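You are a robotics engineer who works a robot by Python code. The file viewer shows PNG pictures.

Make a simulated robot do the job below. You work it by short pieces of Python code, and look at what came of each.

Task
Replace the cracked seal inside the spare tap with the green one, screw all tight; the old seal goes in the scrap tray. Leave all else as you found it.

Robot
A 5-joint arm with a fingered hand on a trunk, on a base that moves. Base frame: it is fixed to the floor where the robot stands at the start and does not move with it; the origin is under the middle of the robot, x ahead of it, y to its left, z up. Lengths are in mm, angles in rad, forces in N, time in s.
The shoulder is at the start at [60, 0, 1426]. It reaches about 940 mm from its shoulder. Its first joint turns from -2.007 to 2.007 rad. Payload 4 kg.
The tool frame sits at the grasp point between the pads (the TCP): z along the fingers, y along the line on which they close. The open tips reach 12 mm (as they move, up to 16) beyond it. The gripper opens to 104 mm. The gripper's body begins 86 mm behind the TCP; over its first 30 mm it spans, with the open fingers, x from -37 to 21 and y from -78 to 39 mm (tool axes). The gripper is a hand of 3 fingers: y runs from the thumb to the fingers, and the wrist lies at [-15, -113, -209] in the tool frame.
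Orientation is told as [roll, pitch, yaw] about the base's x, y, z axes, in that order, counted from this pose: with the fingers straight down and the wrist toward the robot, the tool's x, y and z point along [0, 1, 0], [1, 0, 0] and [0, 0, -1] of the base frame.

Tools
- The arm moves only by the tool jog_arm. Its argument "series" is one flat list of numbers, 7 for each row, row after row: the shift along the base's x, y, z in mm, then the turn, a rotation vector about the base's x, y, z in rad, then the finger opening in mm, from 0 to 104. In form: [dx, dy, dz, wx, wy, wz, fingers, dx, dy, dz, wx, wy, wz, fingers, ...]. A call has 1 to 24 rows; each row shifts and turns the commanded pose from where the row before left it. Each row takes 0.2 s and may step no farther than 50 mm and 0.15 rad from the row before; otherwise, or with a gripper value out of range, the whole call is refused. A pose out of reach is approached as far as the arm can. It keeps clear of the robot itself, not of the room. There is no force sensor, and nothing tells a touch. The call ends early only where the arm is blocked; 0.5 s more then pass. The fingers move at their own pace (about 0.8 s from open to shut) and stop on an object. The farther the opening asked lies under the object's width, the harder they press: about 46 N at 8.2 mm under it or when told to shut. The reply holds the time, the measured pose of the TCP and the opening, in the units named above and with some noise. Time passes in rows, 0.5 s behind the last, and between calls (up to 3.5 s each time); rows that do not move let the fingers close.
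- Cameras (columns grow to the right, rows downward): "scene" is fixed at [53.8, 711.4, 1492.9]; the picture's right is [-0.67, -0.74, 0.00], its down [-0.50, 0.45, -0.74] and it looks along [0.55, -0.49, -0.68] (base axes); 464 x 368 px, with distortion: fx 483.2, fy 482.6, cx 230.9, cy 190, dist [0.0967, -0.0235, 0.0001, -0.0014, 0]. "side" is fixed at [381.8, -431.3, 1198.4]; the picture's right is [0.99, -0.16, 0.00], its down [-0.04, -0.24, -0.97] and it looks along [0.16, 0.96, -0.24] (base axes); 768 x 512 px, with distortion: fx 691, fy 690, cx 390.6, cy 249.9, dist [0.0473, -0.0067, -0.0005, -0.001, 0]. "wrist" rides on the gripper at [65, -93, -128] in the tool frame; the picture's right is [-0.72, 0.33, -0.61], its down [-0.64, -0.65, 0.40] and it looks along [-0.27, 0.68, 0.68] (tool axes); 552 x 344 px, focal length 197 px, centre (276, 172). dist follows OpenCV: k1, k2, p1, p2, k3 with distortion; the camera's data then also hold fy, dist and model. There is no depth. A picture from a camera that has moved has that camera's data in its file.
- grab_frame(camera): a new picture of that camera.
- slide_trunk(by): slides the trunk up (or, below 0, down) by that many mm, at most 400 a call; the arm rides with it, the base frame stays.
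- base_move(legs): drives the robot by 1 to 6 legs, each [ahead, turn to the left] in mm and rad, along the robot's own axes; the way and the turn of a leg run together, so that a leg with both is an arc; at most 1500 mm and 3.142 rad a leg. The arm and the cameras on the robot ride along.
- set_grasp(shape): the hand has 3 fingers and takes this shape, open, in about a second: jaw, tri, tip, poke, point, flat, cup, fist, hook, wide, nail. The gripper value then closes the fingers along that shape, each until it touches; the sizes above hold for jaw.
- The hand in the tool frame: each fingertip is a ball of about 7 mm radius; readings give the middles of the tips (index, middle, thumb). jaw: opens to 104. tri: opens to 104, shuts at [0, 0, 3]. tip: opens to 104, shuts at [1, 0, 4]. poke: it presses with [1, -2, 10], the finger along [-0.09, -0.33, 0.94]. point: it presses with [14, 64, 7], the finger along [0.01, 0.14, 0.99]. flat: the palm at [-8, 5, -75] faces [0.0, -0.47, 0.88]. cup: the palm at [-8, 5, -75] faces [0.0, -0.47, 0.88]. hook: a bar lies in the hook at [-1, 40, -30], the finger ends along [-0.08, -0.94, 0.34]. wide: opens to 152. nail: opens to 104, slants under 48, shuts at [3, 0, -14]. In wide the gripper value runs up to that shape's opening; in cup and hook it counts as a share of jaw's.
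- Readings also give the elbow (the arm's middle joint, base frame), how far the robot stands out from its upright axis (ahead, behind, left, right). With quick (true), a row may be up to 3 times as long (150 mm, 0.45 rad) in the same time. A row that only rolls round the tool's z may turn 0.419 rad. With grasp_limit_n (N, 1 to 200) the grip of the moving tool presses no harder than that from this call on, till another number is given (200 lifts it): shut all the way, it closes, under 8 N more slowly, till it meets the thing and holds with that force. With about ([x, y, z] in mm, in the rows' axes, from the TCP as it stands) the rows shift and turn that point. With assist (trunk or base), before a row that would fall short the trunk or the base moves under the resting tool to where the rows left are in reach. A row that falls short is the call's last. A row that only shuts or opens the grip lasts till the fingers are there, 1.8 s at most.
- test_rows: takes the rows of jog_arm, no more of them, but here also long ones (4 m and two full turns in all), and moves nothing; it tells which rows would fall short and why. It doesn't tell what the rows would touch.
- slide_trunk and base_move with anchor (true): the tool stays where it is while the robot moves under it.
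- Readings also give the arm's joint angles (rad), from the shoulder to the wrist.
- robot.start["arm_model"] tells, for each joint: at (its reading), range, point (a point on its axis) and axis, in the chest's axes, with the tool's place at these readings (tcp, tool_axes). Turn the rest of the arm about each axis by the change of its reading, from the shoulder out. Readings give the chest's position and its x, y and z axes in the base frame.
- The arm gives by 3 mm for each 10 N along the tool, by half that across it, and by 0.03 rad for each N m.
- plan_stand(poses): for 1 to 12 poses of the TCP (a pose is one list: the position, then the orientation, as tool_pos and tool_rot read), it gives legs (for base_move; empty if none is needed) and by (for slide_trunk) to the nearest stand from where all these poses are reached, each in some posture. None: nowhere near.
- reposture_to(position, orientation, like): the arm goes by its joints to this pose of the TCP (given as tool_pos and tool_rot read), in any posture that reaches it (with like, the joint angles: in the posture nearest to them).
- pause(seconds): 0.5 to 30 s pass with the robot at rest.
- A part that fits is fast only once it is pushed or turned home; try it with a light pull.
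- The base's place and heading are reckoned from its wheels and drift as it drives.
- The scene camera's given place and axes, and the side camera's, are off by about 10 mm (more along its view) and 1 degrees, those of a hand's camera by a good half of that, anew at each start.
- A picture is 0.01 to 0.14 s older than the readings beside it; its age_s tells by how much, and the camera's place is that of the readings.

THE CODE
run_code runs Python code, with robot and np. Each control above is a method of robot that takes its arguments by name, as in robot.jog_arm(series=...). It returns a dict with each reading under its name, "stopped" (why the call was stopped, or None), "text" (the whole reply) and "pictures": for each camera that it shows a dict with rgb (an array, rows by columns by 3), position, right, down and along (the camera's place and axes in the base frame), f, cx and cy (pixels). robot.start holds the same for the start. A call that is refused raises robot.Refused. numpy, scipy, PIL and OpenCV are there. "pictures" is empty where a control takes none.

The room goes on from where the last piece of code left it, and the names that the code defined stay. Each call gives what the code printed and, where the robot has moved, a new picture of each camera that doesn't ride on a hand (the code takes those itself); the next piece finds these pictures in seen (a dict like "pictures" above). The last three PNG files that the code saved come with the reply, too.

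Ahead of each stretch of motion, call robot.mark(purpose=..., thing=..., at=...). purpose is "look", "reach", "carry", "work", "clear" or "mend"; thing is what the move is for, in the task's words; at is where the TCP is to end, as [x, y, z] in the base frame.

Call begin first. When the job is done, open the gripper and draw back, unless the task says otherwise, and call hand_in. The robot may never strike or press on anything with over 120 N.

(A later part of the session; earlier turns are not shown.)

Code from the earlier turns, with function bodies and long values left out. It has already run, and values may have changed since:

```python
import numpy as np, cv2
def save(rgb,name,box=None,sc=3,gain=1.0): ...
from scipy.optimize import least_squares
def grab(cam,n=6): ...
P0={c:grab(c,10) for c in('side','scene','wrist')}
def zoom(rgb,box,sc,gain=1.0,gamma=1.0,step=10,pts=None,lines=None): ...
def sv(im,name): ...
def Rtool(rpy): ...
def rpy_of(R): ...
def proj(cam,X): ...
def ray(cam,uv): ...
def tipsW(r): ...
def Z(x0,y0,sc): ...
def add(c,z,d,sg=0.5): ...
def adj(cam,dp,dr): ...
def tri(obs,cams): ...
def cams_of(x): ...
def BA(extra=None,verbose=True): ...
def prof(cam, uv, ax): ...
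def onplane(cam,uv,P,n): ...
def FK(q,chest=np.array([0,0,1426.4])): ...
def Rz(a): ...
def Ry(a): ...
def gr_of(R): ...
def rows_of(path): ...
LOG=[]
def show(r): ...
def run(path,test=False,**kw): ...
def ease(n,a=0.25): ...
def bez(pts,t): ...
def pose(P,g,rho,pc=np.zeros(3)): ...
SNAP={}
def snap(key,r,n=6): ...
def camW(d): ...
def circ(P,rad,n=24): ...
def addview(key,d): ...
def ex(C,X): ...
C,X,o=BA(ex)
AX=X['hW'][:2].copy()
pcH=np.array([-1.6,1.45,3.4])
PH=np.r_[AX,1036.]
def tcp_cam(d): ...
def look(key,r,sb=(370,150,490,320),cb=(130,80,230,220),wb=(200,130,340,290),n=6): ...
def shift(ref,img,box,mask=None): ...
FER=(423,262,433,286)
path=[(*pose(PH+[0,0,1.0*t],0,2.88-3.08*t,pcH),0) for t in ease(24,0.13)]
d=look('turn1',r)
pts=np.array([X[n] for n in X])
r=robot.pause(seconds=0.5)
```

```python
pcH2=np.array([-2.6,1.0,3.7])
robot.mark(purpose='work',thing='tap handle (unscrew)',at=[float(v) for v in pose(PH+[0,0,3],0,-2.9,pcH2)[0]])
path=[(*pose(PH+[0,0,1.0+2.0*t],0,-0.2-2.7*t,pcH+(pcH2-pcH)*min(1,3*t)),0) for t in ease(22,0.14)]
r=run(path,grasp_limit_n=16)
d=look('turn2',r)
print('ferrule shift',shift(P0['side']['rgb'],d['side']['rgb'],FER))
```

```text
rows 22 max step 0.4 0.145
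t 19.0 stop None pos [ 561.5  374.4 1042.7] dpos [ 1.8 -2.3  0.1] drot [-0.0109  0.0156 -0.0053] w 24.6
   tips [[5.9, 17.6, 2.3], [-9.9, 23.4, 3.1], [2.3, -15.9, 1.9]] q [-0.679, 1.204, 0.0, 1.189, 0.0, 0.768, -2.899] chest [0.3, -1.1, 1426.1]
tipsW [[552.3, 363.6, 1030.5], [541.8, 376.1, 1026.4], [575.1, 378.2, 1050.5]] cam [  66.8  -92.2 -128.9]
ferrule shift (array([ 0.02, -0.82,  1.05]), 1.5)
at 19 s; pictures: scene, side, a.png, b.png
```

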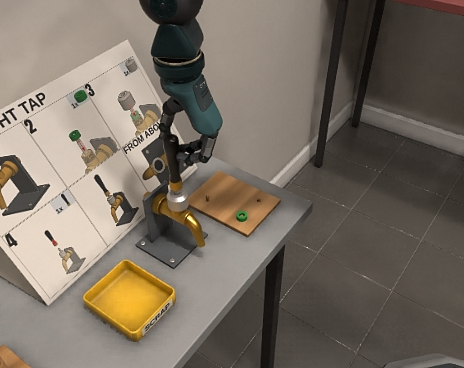

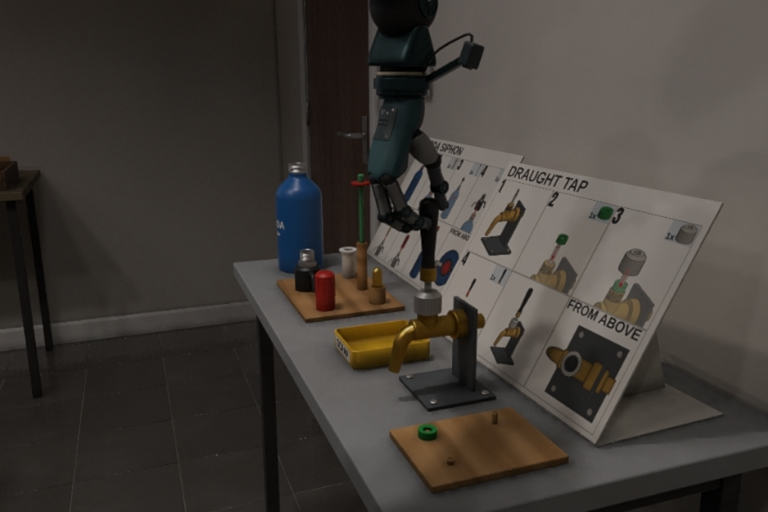

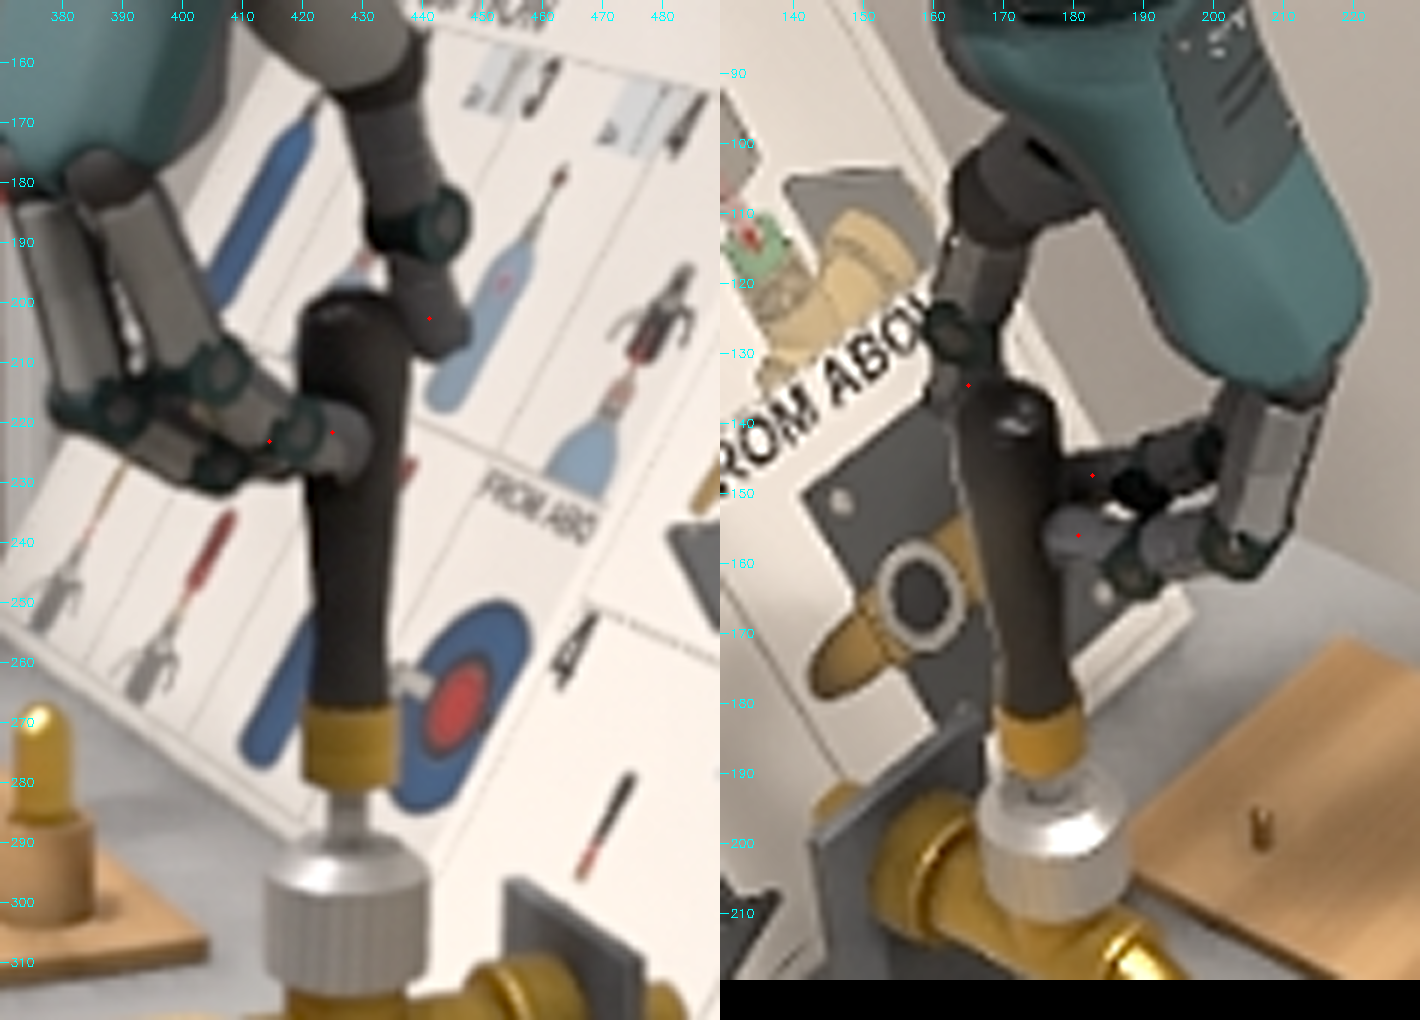

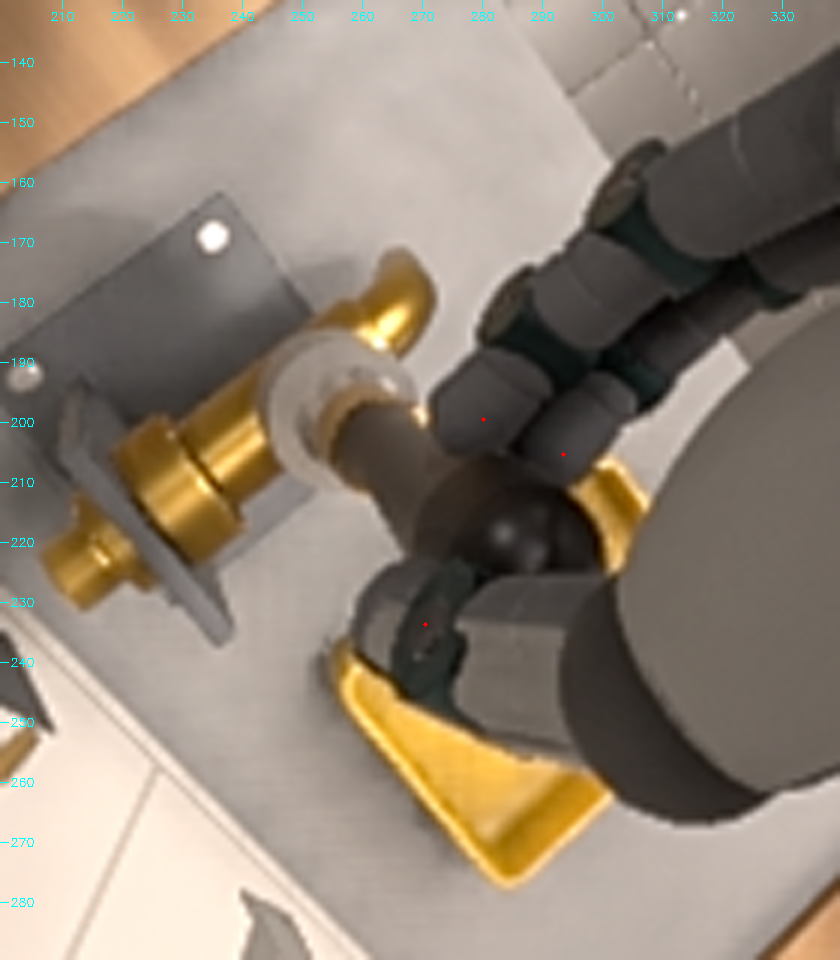

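```python
def edge(img,box,ch):
    x0,y0,x1,y1=box;v=(img[y0:y1,x0:x1]@np.array(ch,float)).mean(1)
    a=(v-v[0])/(v[-1]-v[0]);return y1-0.5-a.sum()
for k,im in [('start',P0['side']['rgb'])]+[(k,SNAP[k]['side']['rgb']) for k in SNAP]:
    print(k,[round(edge(im,b,ch),2) for b,ch in [((424,264,432,273),(1,0,-1)),((425,278,430,286),(1,0,-1)),((432,277,435,286),(0,0,1)),((424,311,430,319),(0,0,1))]])
for k,im in [('start',P0['scene']['rgb'])]+[(k,SNAP[k]['scene']['rgb']) for k in SNAP]:
    print(k,[round(edge(im,b,ch),2) for b,ch in [((173,179,178,186),(1,0,-1)),((174,187,178,194),(1,0,-1))]])
sv(np.hstack([zoom(im,(410,190,446,320),8,1.8,0.7,step=0) for im in [P0['side']['rgb']]+[SNAP[k]['side']['rgb'] for k in('grip1','turn1','turn2')]]),'a.png')
```

```text
start [np.float64(268.85), np.float64(282.04), np.float64(281.87), np.float64(315.43)]
pre1 [np.float64(268.82), np.float64(282.06), np.float64(281.9), np.float64(315.46)]
grip1 [np.float64(268.93), np.float64(282.0), np.float64(281.87), np.float64(315.46)]
turn1 [np.float64(268.13), np.float64(281.87), np.float64(281.56), np.float64(315.42)]
turn2 [np.float64(267.98), np.float64(281.29), np.float64(281.23), np.float64(315.45)]
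start [np.float64(182.73), np.float64(190.92)]
pre1 [np.float64(182.73), np.float64(190.9)]
grip1 [np.float64(182.74), np.float64(190.89)]
turn1 [np.float64(182.6), np.float64(190.58)]
turn2 [np.float64(182.42), np.float64(190.47)]
at 19 s; pictures: a.png
```

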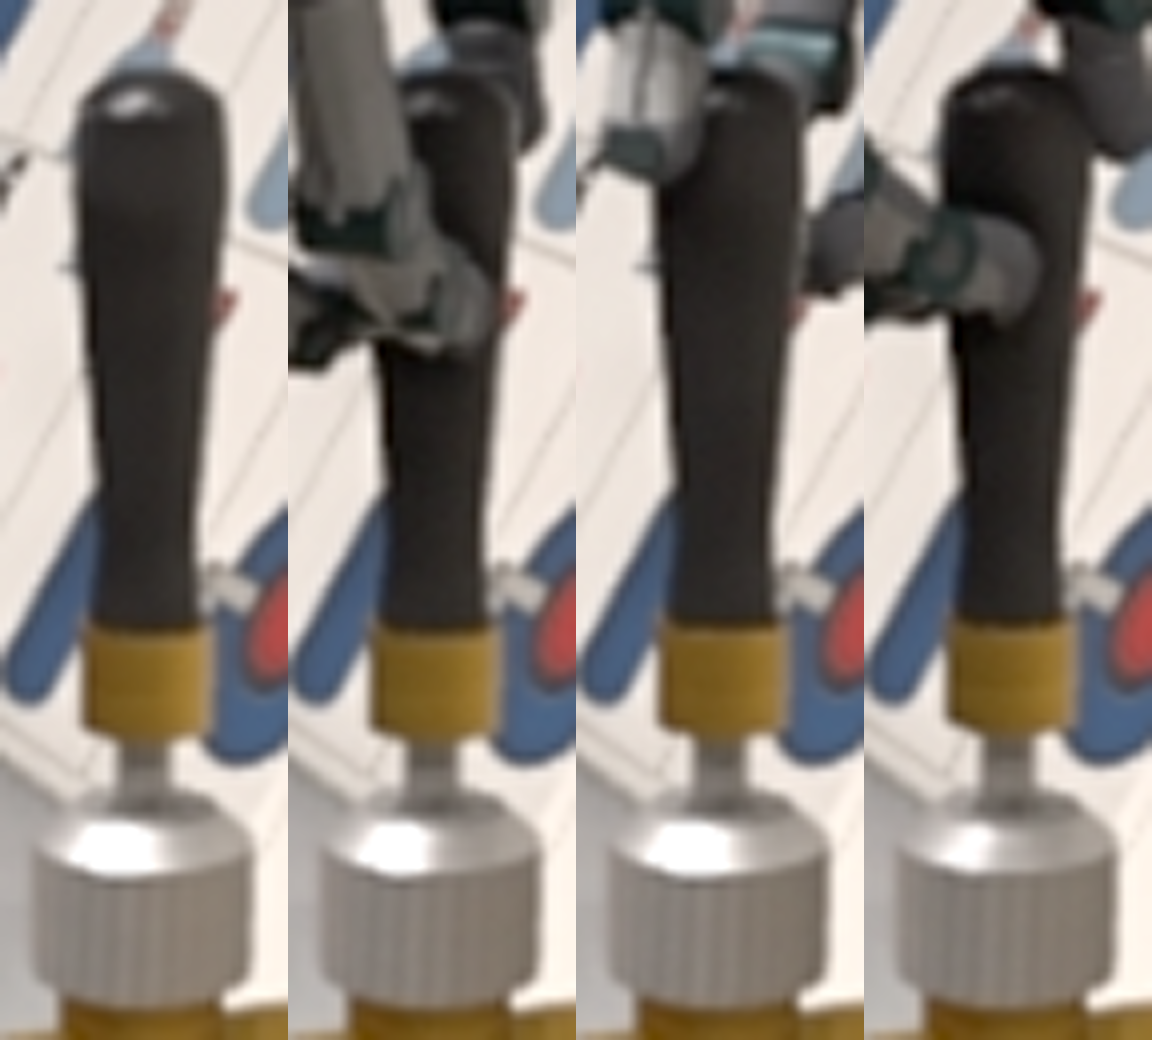

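```python
robot.mark(purpose='work',thing='tap handle (light pull)',at=[float(v) for v in pose(PH+[0,0,6],0,-2.9,pcH2)[0]])
path=[(*pose(PH+[0,0,3+3.0*t],0,-2.9,pcH2),0) for t in (0.5,1)]
r=run(path)
d=look('pull1',r)
print('ferrule shift',shift(P0['side']['rgb'],d['side']['rgb'],FER))
```

```text
rows 2 max step 1.5 0.0
t 19.7 stop None pos [ 562.6  374.1 1043.8] dpos [ 2.9 -2.6 -1.8] drot [-0.0132  0.0167 -0.0055] w 23.9
   tips [[5.9, 17.6, 2.3], [-10.3, 23.1, 3.6], [1.0, -15.9, 3.4]] q [-0.679, 1.201, 0.0, 1.192, 0.0, 0.77, -2.901] chest [2.8, 1.3, 1427.6]
tipsW [[553.4, 363.2, 1031.7], [543.2, 376.3, 1027.3], [576.5, 379.5, 1050.4]] cam [  65.5  -92.2 -127.5]
ferrule shift (array([ 0.02, -0.82,  1.04]), 1.2)
at 20 s; pictures: scene, side, a.png, b.png
```

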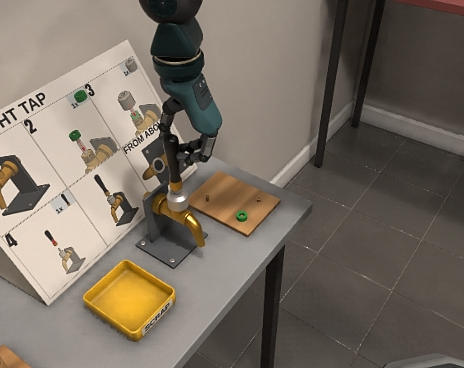

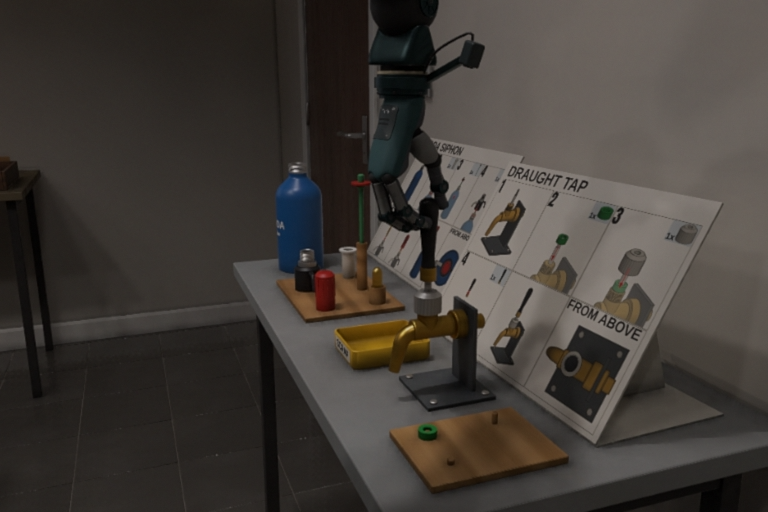

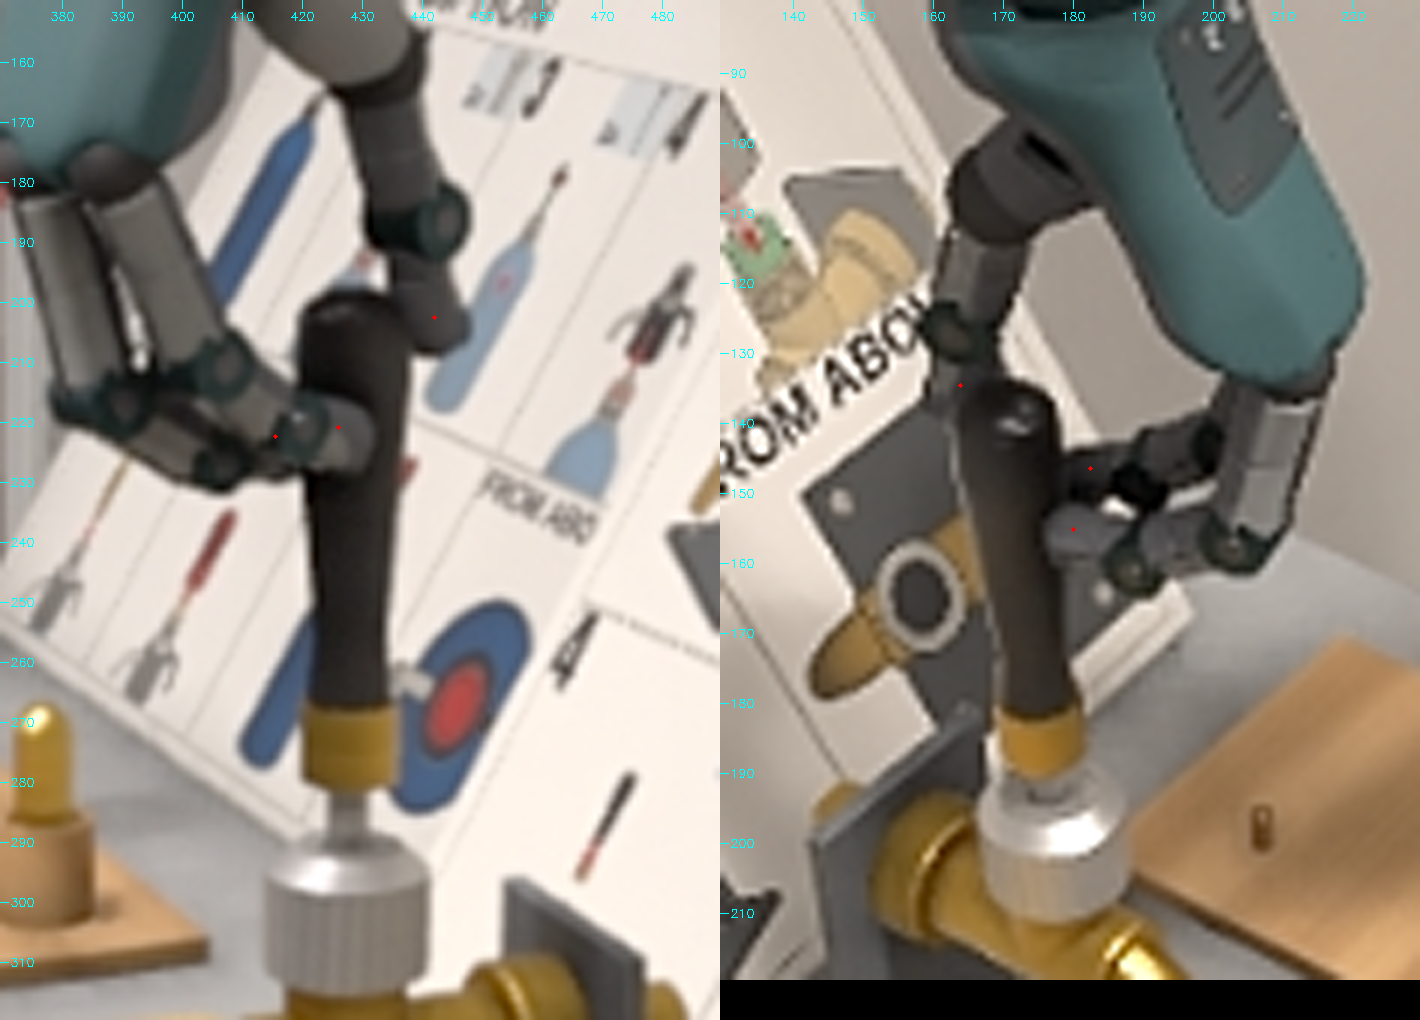

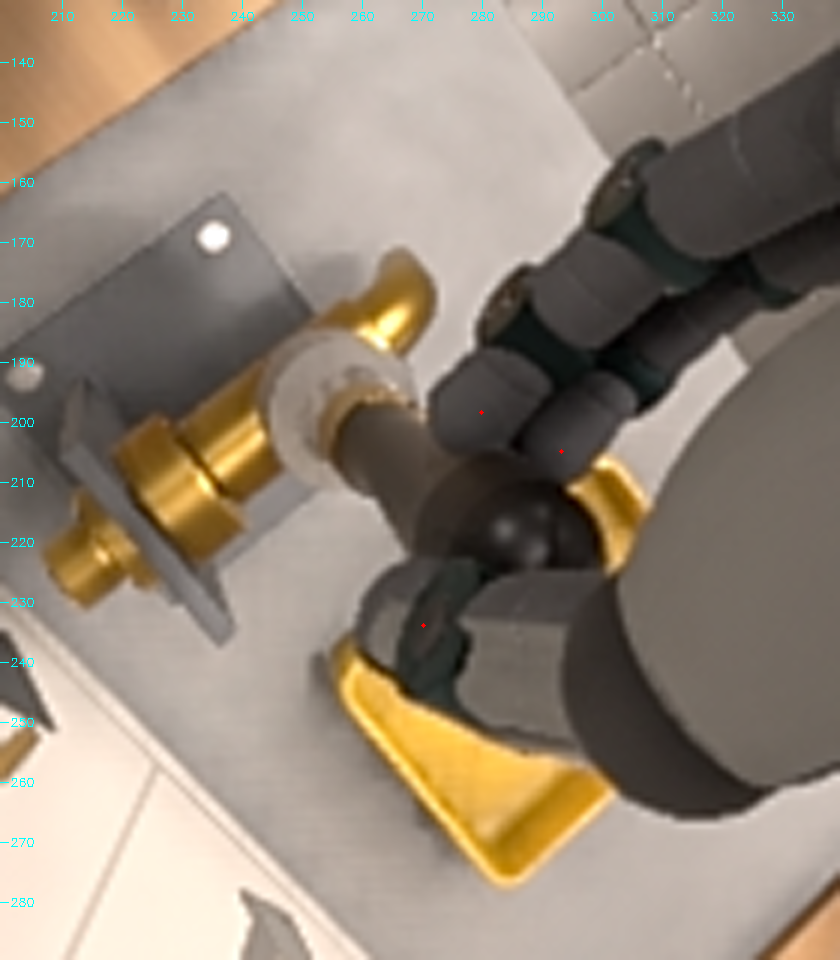

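```python
pcH=np.array([-1.2,0.8,3.9]);PH=np.r_[AX,1036.]
robot.mark(purpose='reach',thing='tap handle (new hold, wrist at its end)',at=[float(v) for v in pose(PH,0,2.9,pcH)[0]])
path=[(*pose(PH+[0,0,4],0,-2.9,pcH2),60)]
for t in ease(23,0.2):
    path.append((*pose(PH+[0,0,4*(1-t)],0,-2.9+5.8*t,pcH),60 if t<0.95 else 50))
r=run(path,quick=True)
print('ferrule shift',shift(P0['side']['rgb'],grab('side')['rgb'],FER))
assert r['stopped'] is None
robot.mark(purpose='work',thing='tap handle (unscrew)',at=[float(v) for v in pose(PH+[0,0,2],0,0.0,pcH)[0]])
path=[(*pose(PH,0,2.9,pcH),0)]+[(*pose(PH+[0,0,2.0*t],0,2.9-2.9*t,pcH),0) for t in ease(23,0.14)]
r=run(path,grasp_limit_n=14)
d=look('turn3',r)
print('ferrule shift',shift(P0['side']['rgb'],d['side']['rgb'],FER))
```

```text
rows 24 max step 2.0 0.313
t 24.9 stop None pos [ 560.2  379.2 1040.1] dpos [0.4 1.6 0.5] drot [ 0.0021 -0.0027 -0.0038] w 48.6
   tips [[5.9, 32.3, 4.0], [-10.9, 32.4, 4.5], [-0.5, -32.5, 3.0]] q [-0.658, 1.185, 0.0, 1.244, 0.0, 0.709, 2.904] chest [-0.1, -0.5, 1427.2]
ferrule shift (array([ 0.03, -0.84,  1.05]), 1.2)
rows 24 max step 0.3 0.147
t 31.2 stop None pos [ 560.6  381.2 1041.1] dpos [ 0.  -0.4 -0.5] drot [ 0.0022 -0.003   0.0003] w 26.2
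   tips [[5.9, 18.6, 3.2], [-11.4, 19.1, 4.1], [-0.2, -21.0, 3.3]] q [-0.627, 1.457, 0.0, 0.661, 0.0, 1.021, -0.003] chest [-0.2, -0.8, 1427.2]
tipsW [[567.6, 393.6, 1027.4], [577.7, 379.5, 1026.4], [545.5, 370.0, 1051.0]] cam [  63.   -91.3 -126.7]
ferrule shift (array([ 0.08, -1.45,  1.02]), 1.5)
at 31 s; pictures: scene, side, a.png, b.png
```

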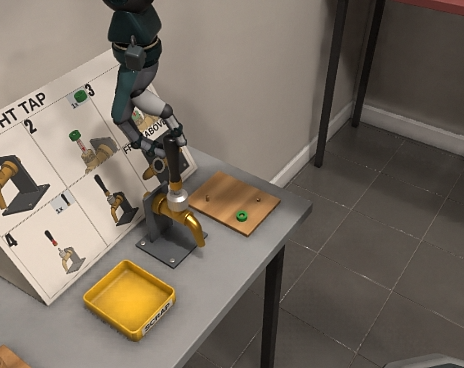

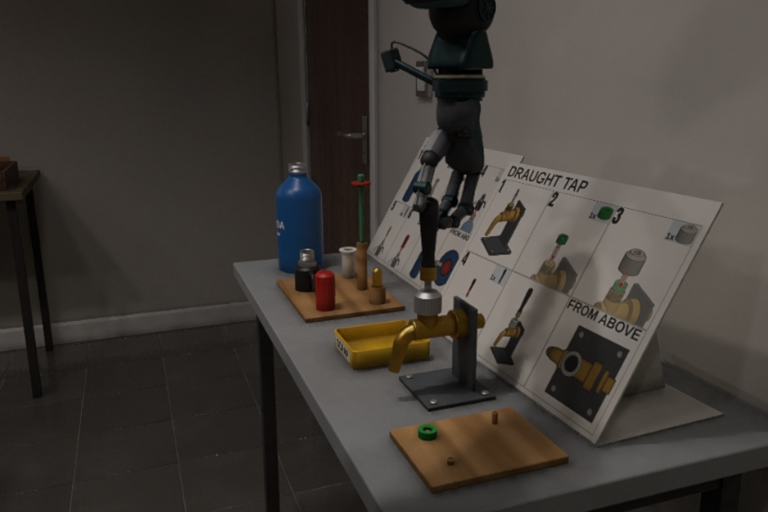

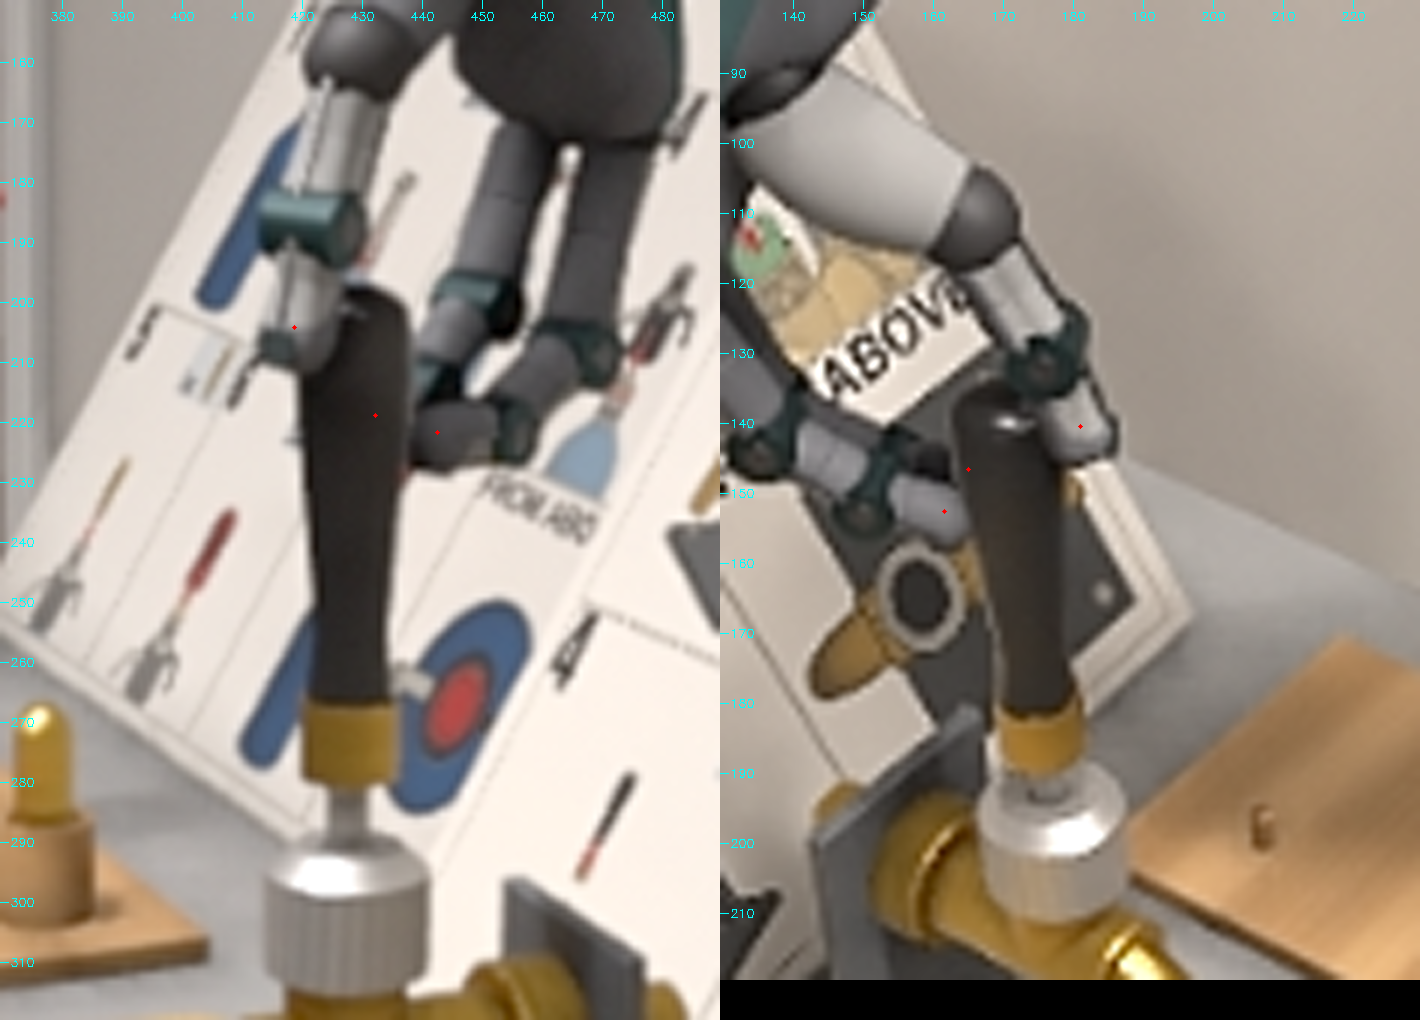

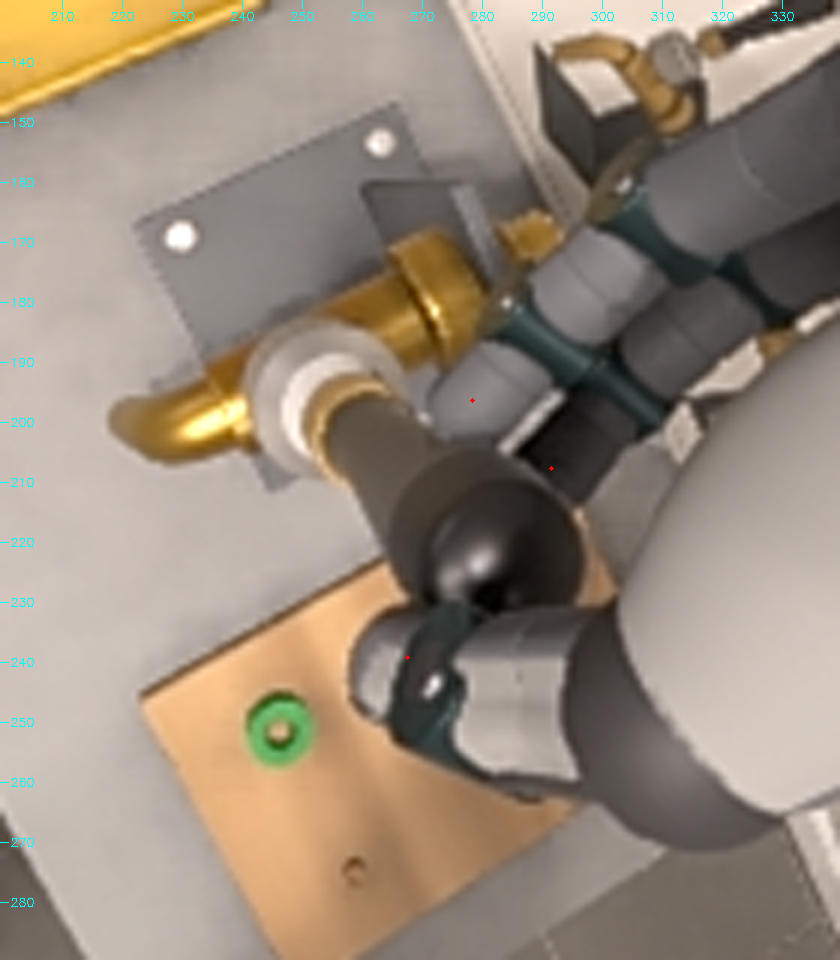

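```python
robot.mark(purpose='work',thing='tap handle (unscrew)',at=[float(v) for v in pose(PH+[0,0,4.5],0,-2.9,pcH)[0]])
path=[(*pose(PH+[0,0,2+2.5*t],0,-2.9*t,pcH),0) for t in ease(23,0.14)]
r=run(path)
d=look('turn4',r)
print('ferrule shift',shift(P0['side']['rgb'],d['side']['rgb'],FER))
```

```text
rows 23 max step 0.3 0.149
t 36.0 stop None pos [ 559.7  378.3 1041.8] dpos [ 0.8  0.5 -2.3] drot [-0.0095  0.0107  0.0008] w 26.7
   tips [[6.3, 20.1, 2.8], [-10.4, 20.7, 3.6], [-0.2, -19.3, 1.3]] q [-0.684, 1.203, 0.0, 1.194, 0.0, 0.757, -2.902] chest [0.4, -1.7, 1426.5]
tipsW [[549.3, 366.3, 1027.7], [542.1, 381.4, 1026.6], [574.3, 385.5, 1052.2]] cam [  66.   -91.6 -127.4]
ferrule shift (array([ 0.04, -1.76,  1.03]), 1.5)
at 36 s; pictures: scene, side, a.png, b.png
```

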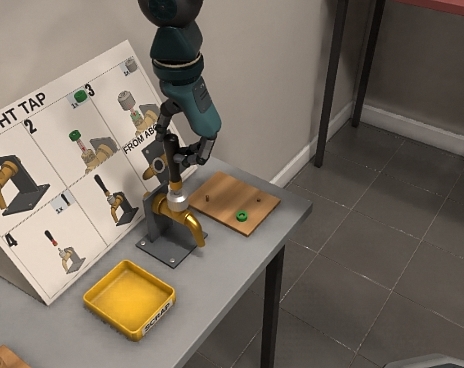

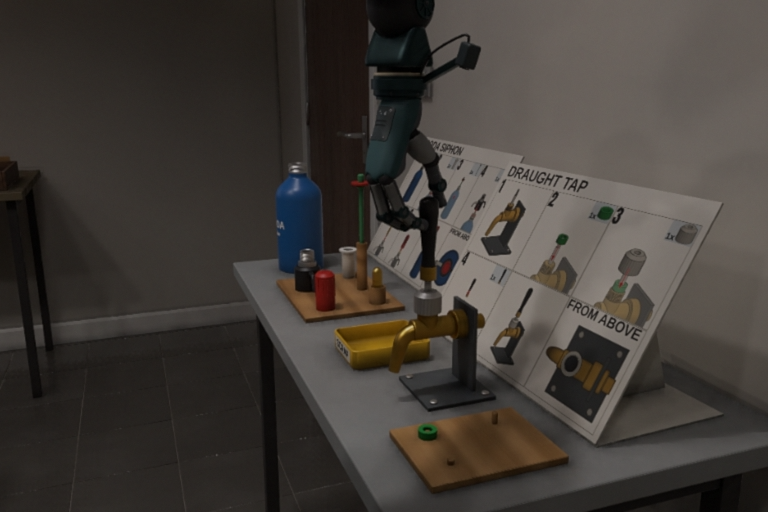

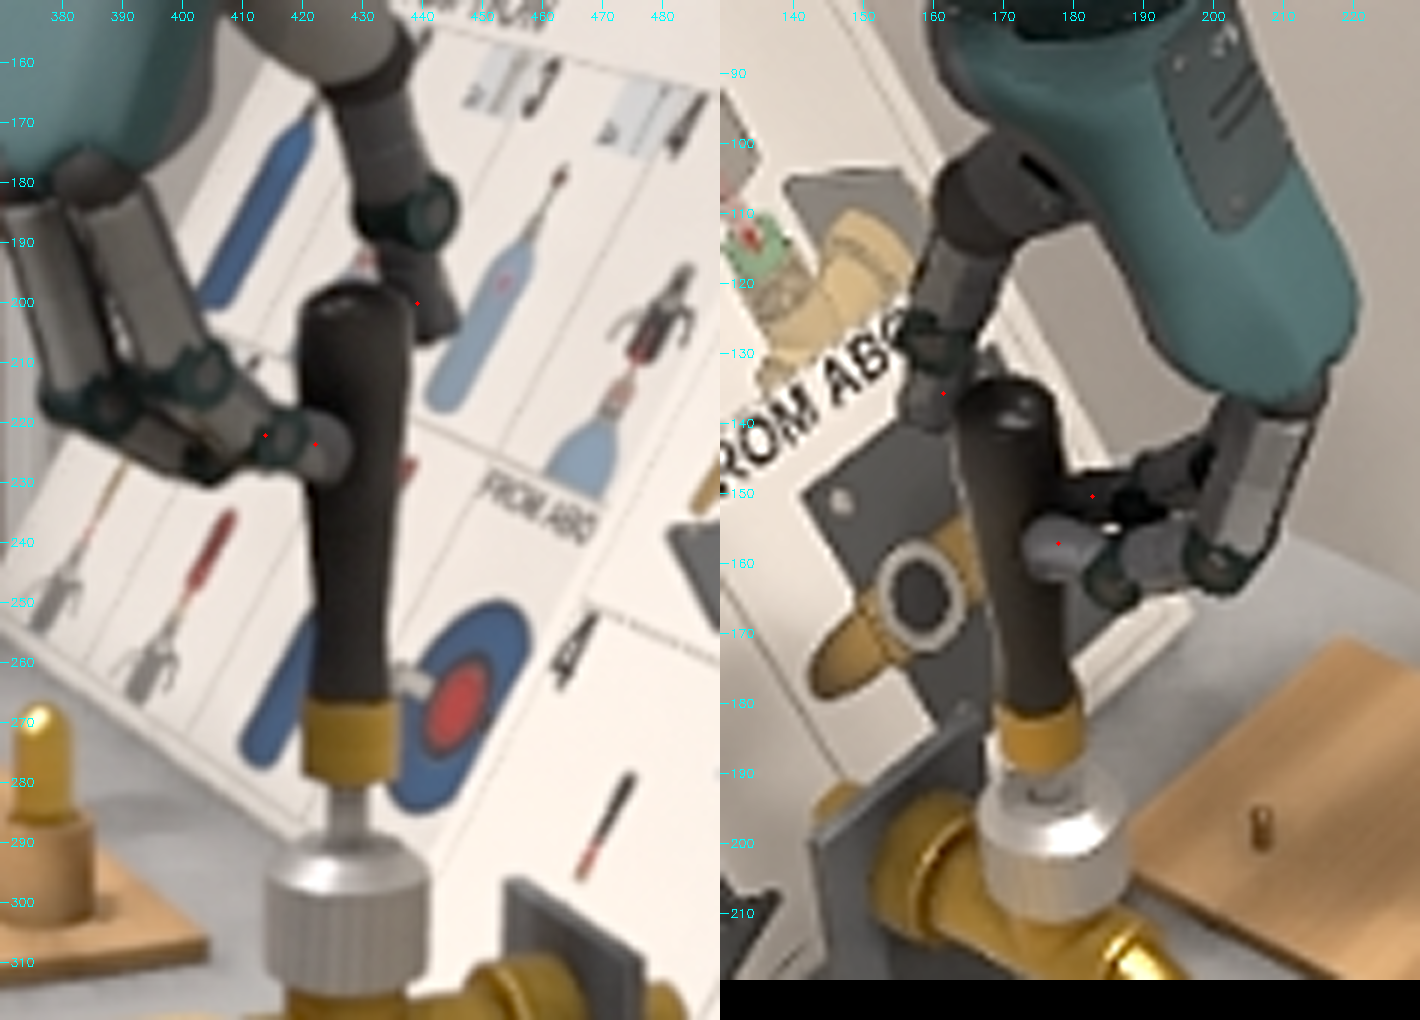

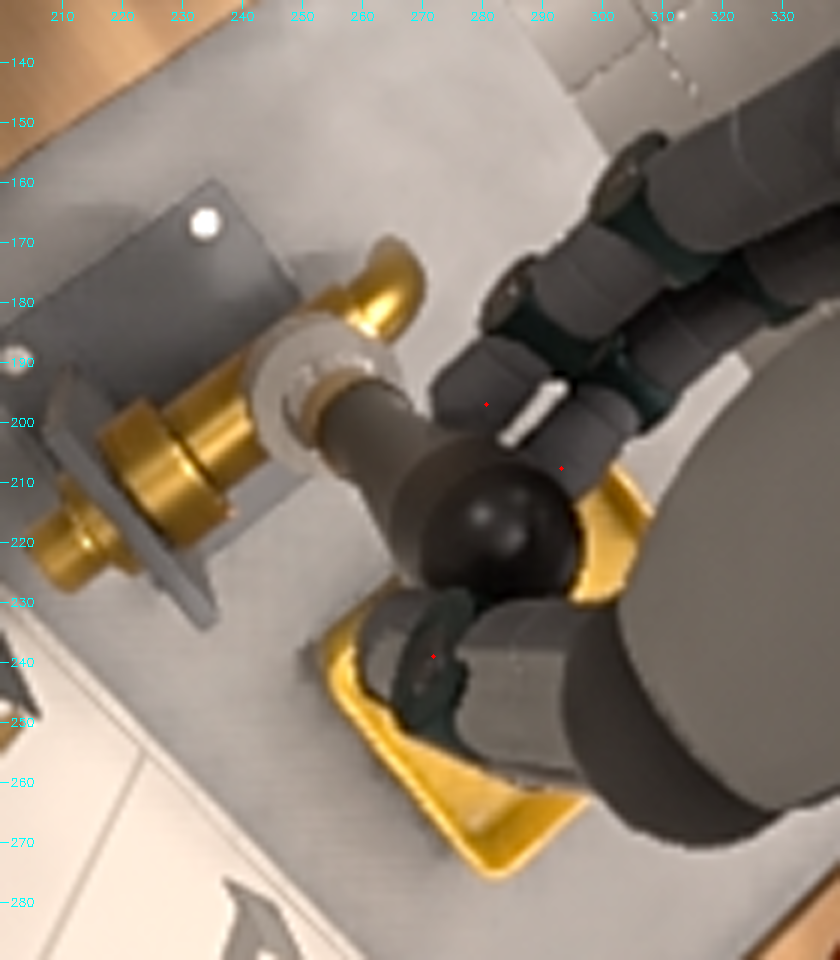

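```python
PH=np.r_[AX,1038.]
robot.mark(purpose='reach',thing='tap handle (new hold, wrist at its end)',at=[float(v) for v in pose(PH,0,2.9,pcH)[0]])
path=[(*pose(PH+[0,0,1],0,-2.9,pcH),56)]
for t in ease(23,0.2):
    path.append((*pose(PH+[0,0,1*(1-t)],0,-2.9+5.8*t,pcH),56 if t<0.95 else 48))
r=run(path,quick=True)
assert r['stopped'] is None
robot.mark(purpose='work',thing='tap handle (unscrew)',at=[float(v) for v in pose(PH+[0,0,3],0,0.0,pcH)[0]])
path=[(*pose(PH,0,2.9,pcH),0)]+[(*pose(PH+[0,0,3.0*t],0,2.9-2.9*t,pcH),0) for t in ease(23,0.14)]
r=run(path,grasp_limit_n=14)
d=look('turn5',r)
print('ferrule shift',shift(P0['side']['rgb'],d['side']['rgb'],FER))
```

```text
rows 24 max step 1.5 0.313
t 41.2 stop None pos [ 561.1  378.1 1039.3] dpos [ 1.3  0.5 -2.3] drot [-0.0018  0.0005 -0.0048] w 48.3
   tips [[6.1, 30.7, 3.9], [-11.5, 30.7, 3.7], [0.3, -31.1, 3.0]] q [-0.656, 1.187, 0.0, 1.241, 0.0, 0.716, 2.904] chest [0.1, 0.9, 1426.8]
rows 24 max step 0.3 0.147
t 47.4 stop None pos [ 561.9  382.1 1041. ] dpos [ 1.3  0.5 -3.6] drot [ 0.0015 -0.0035  0.0009] w 24.6
   tips [[6.1, 17.0, 4.4], [-12.1, 18.4, 3.3], [1.0, -21.2, 2.6]] q [-0.627, 1.452, 0.0, 0.665, 0.0, 1.018, 0.0] chest [-0.1, 0.5, 1426.8]
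tipsW [[567.2, 393.5, 1027.3], [579.3, 379.8, 1027.3], [546.3, 372.0, 1051.6]] cam [  64.1  -94.7 -126.4]
ferrule shift (array([ 0.14, -2.29,  1.04]), 1.7)
at 47 s; pictures: scene, side, a.png, b.png
```

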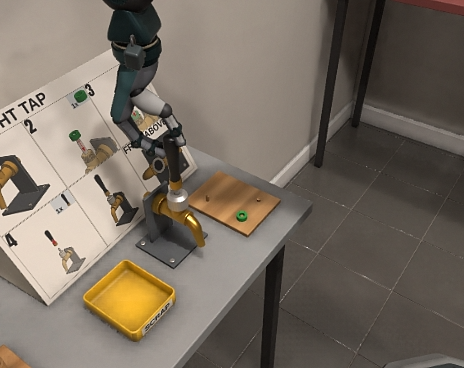

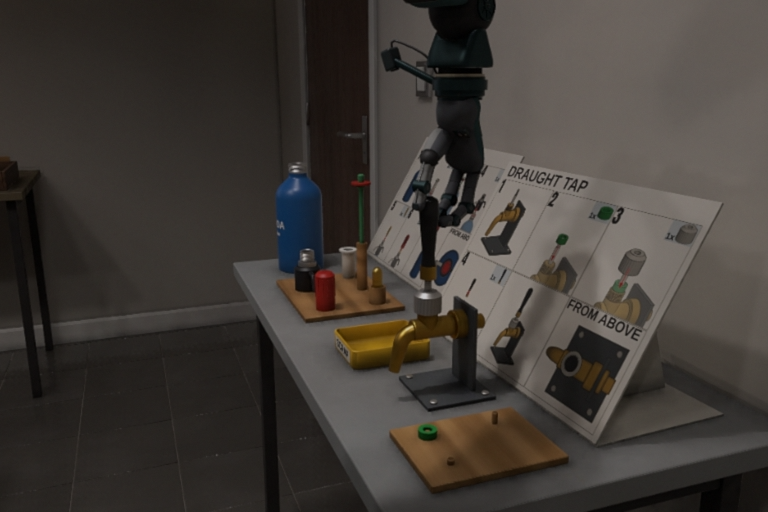

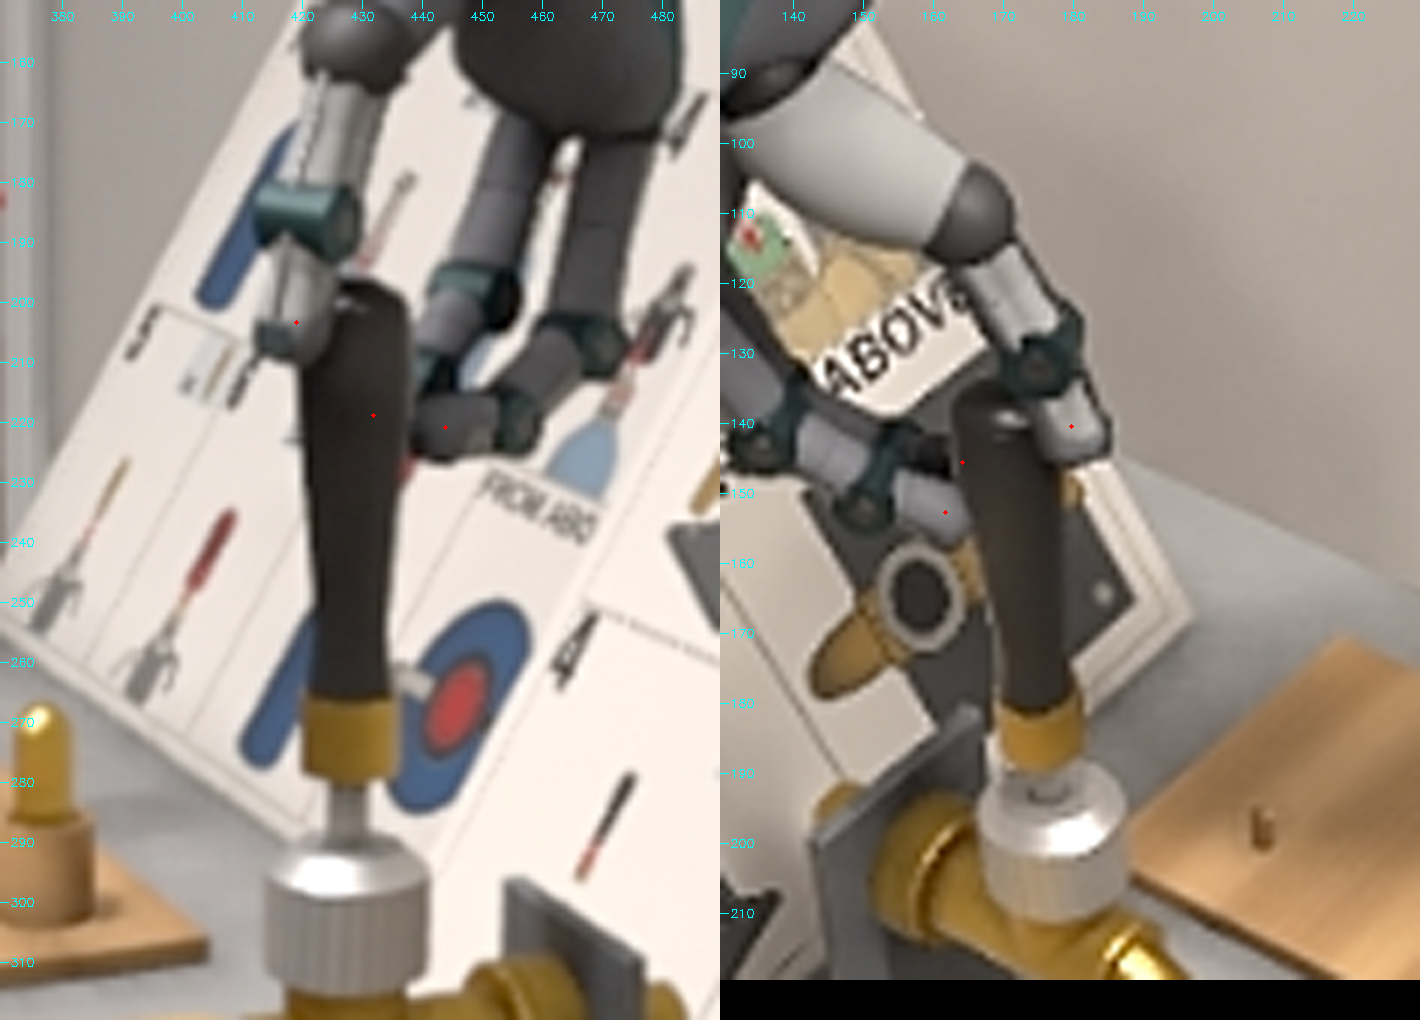

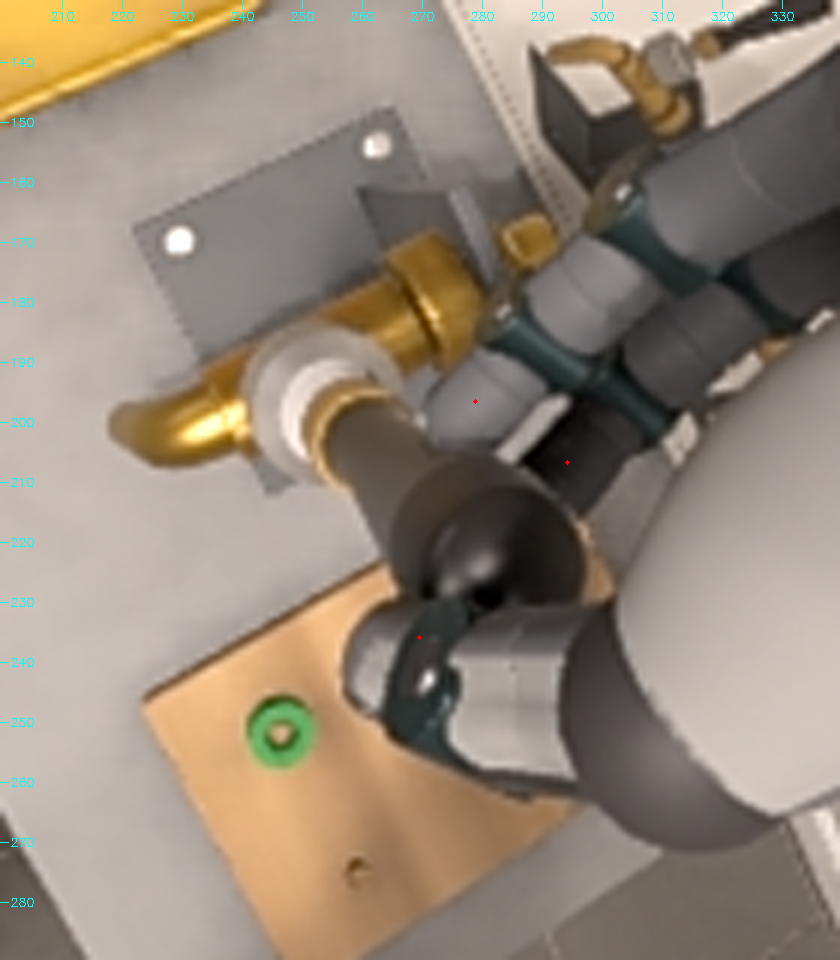

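```python
def blob(img,uv,rad=4,fn=lambda a:a.mean(-1)):
    u,v=uv
    for it in range(4):
        x0,y0=int(round(u))-rad-1,int(round(v))-rad-1
        a=fn(img[y0:y0+2*rad+3,x0:x0+2*rad+3]);yy,xx=np.mgrid[y0:y0+2*rad+3,x0:x0+2*rad+3]
        m=((xx-u)**2+(yy-v)**2<=(rad+.5)**2);lo=np.percentile(a[m],35);w=np.clip(a-lo-0.25*(a[m].max()-lo),0,None)*m
        u,v=(w*xx).sum()/w.sum(),(w*yy).sum()/w.sum()
    return np.array([u,v])
green=lambda a:a[...,1]-a[...,0]
offs=np.array([tcp_cam(SNAP[k]) for k in SNAP]);print(offs.mean(0),offs.std(0))
Rc=np.mean([Rtool(SNAP[k]['r']['tool_rot']).T@np.c_[SNAP[k]['wrist']['right'],SNAP[k]['wrist']['down'],SNAP[k]['wrist']['along']] for k in SNAP],0)
def cam_from(p,R,d):
    w=dict(d['wrist']);w['position']=p+R@offs.mean(0);M=R@Rc;w['right'],w['down'],w['along']=M.T
    return adj(w,R@o.x[12:15],R@o.x[15:18])
for k in SNAP:
    dd=SNAP[k];rr=dd['r'];ca=camW(dd);cb=cam_from(np.array(rr['tool_pos']),Rtool(rr['tool_rot']),dd)
    n='sFL' if abs(rr['joint angles'][6])<1 else 'sFR'
    uv=blob(dd['wrist']['rgb'],proj(ca,X[n])[0]);uv2=blob(dd['wrist']['rgb'],proj(ca,X['seal'])[0],8,green)
    Rm=Rtool(rr['tool_rot']);tc=dd['wrist']['position']-Rm@offs.mean(0)
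    print(k,n,'cam',np.round(proj(ca,X[n])[0]-uv,2),np.round(proj(ca,X['seal'])[0]-uv2,2),'tool',np.round(proj(cb,X[n])[0]-uv,2),np.round(proj(cb,X['seal'])[0]-uv2,2),'tcp(cam)',np.round(tc,1),rr['tool_pos'])
```

```text
[  64.87858872  -92.35501886 -127.67799127] [1.14297885 0.97456673 0.78331495]
pre1 sFR cam [ 0.06 -0.11] [ 0.53 -0.02] tool [-0.05 -0.25] [ 0.45 -0.23] tcp(cam) [ 557.4  371.6 1102.1] [557.5, 371.9, 1101.2]
grip1 sFR cam [-0.89  1.03] [-0.39  1.36] tool [-0.41  0.98] [0.06 1.37] tcp(cam) [ 561.4  377.4 1040.3] [562.0, 377.7, 1040.6]
turn1 sFL cam [ 0.86 -0.29] [ 0.48 -0.59] tool [1.27 0.1 ] [ 0.94 -0.14] tcp(cam) [ 557.7  383.7 1041. ] [556.9, 384.1, 1040.6]
turn2 sFR cam [0.29 0.82] [1.12 1.12] tool [-0.07 -0.03] [0.72 0.08] tcp(cam) [ 561.6  372.3 1043.6] [561.5, 374.4, 1042.7]
pull1 sFR cam [0.29 0.38] [0.77 0.47] tool [0.28 0.13] [0.74 0.23] tcp(cam) [ 562.8  373.5 1043.6] [562.6, 374.1, 1043.8]
turn3 sFL cam [ 0.4  -0.81] [ 0.11 -0.84] tool [ 0.92 -0.12] [ 0.54 -0.49] tcp(cam) [ 561.9  379.8 1039.7] [560.6, 381.2, 1041.1]
turn4 sFR cam [0.67 0.91] [1.27 1.04] tool [0.26 0.32] [0.78 0.47] tcp(cam) [ 559.8  377.1 1041.2] [559.7, 378.3, 1041.8]
turn5 sFL cam [ 0.99 -1.18] [ 0.34 -1.27] tool [ 0.47 -0.35] [-0.35 -0.37] tcp(cam) [ 560.2  380.  1041.4] [561.9, 382.1, 1041.0]
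at 47 s; pictures: none, as the robot has not moved
```

```python
robot.mark(purpose='work',thing='tap handle (unscrew)',at=[float(v) for v in pose(PH+[0,0,4],0,-2.9,pcH)[0]])
path=[(*pose(PH+[0,0,3+1.0*t],0,-2.9*t,pcH),0) for t in ease(23,0.14)]
r=run(path)
d=look('turn6',r)
print('ferrule shift',shift(P0['side']['rgb'],d['side']['rgb'],FER))
```

```text
rows 23 max step 0.3 0.149
t 52.3 stop None pos [ 559.1  376.5 1041.5] dpos [ 0.2 -1.3 -4.1] drot [-0.0084  0.0101  0.0004] w 26.2
   tips [[4.9, 17.5, 3.6], [-10.6, 19.0, 3.8], [-0.3, -19.4, 1.9]] q [-0.684, 1.199, 0.0, 1.201, 0.0, 0.754, -2.902] chest [0.2, 0.5, 1426.8]
tipsW [[550.4, 366.9, 1028.3], [542.8, 380.4, 1027.2], [574.1, 384.0, 1051.4]] cam [  65.2  -92.8 -127.8]
ferrule shift (array([ 0.17, -2.75,  1.02]), 1.9)
at 52 s; pictures: scene, side, a.png, b.png
```

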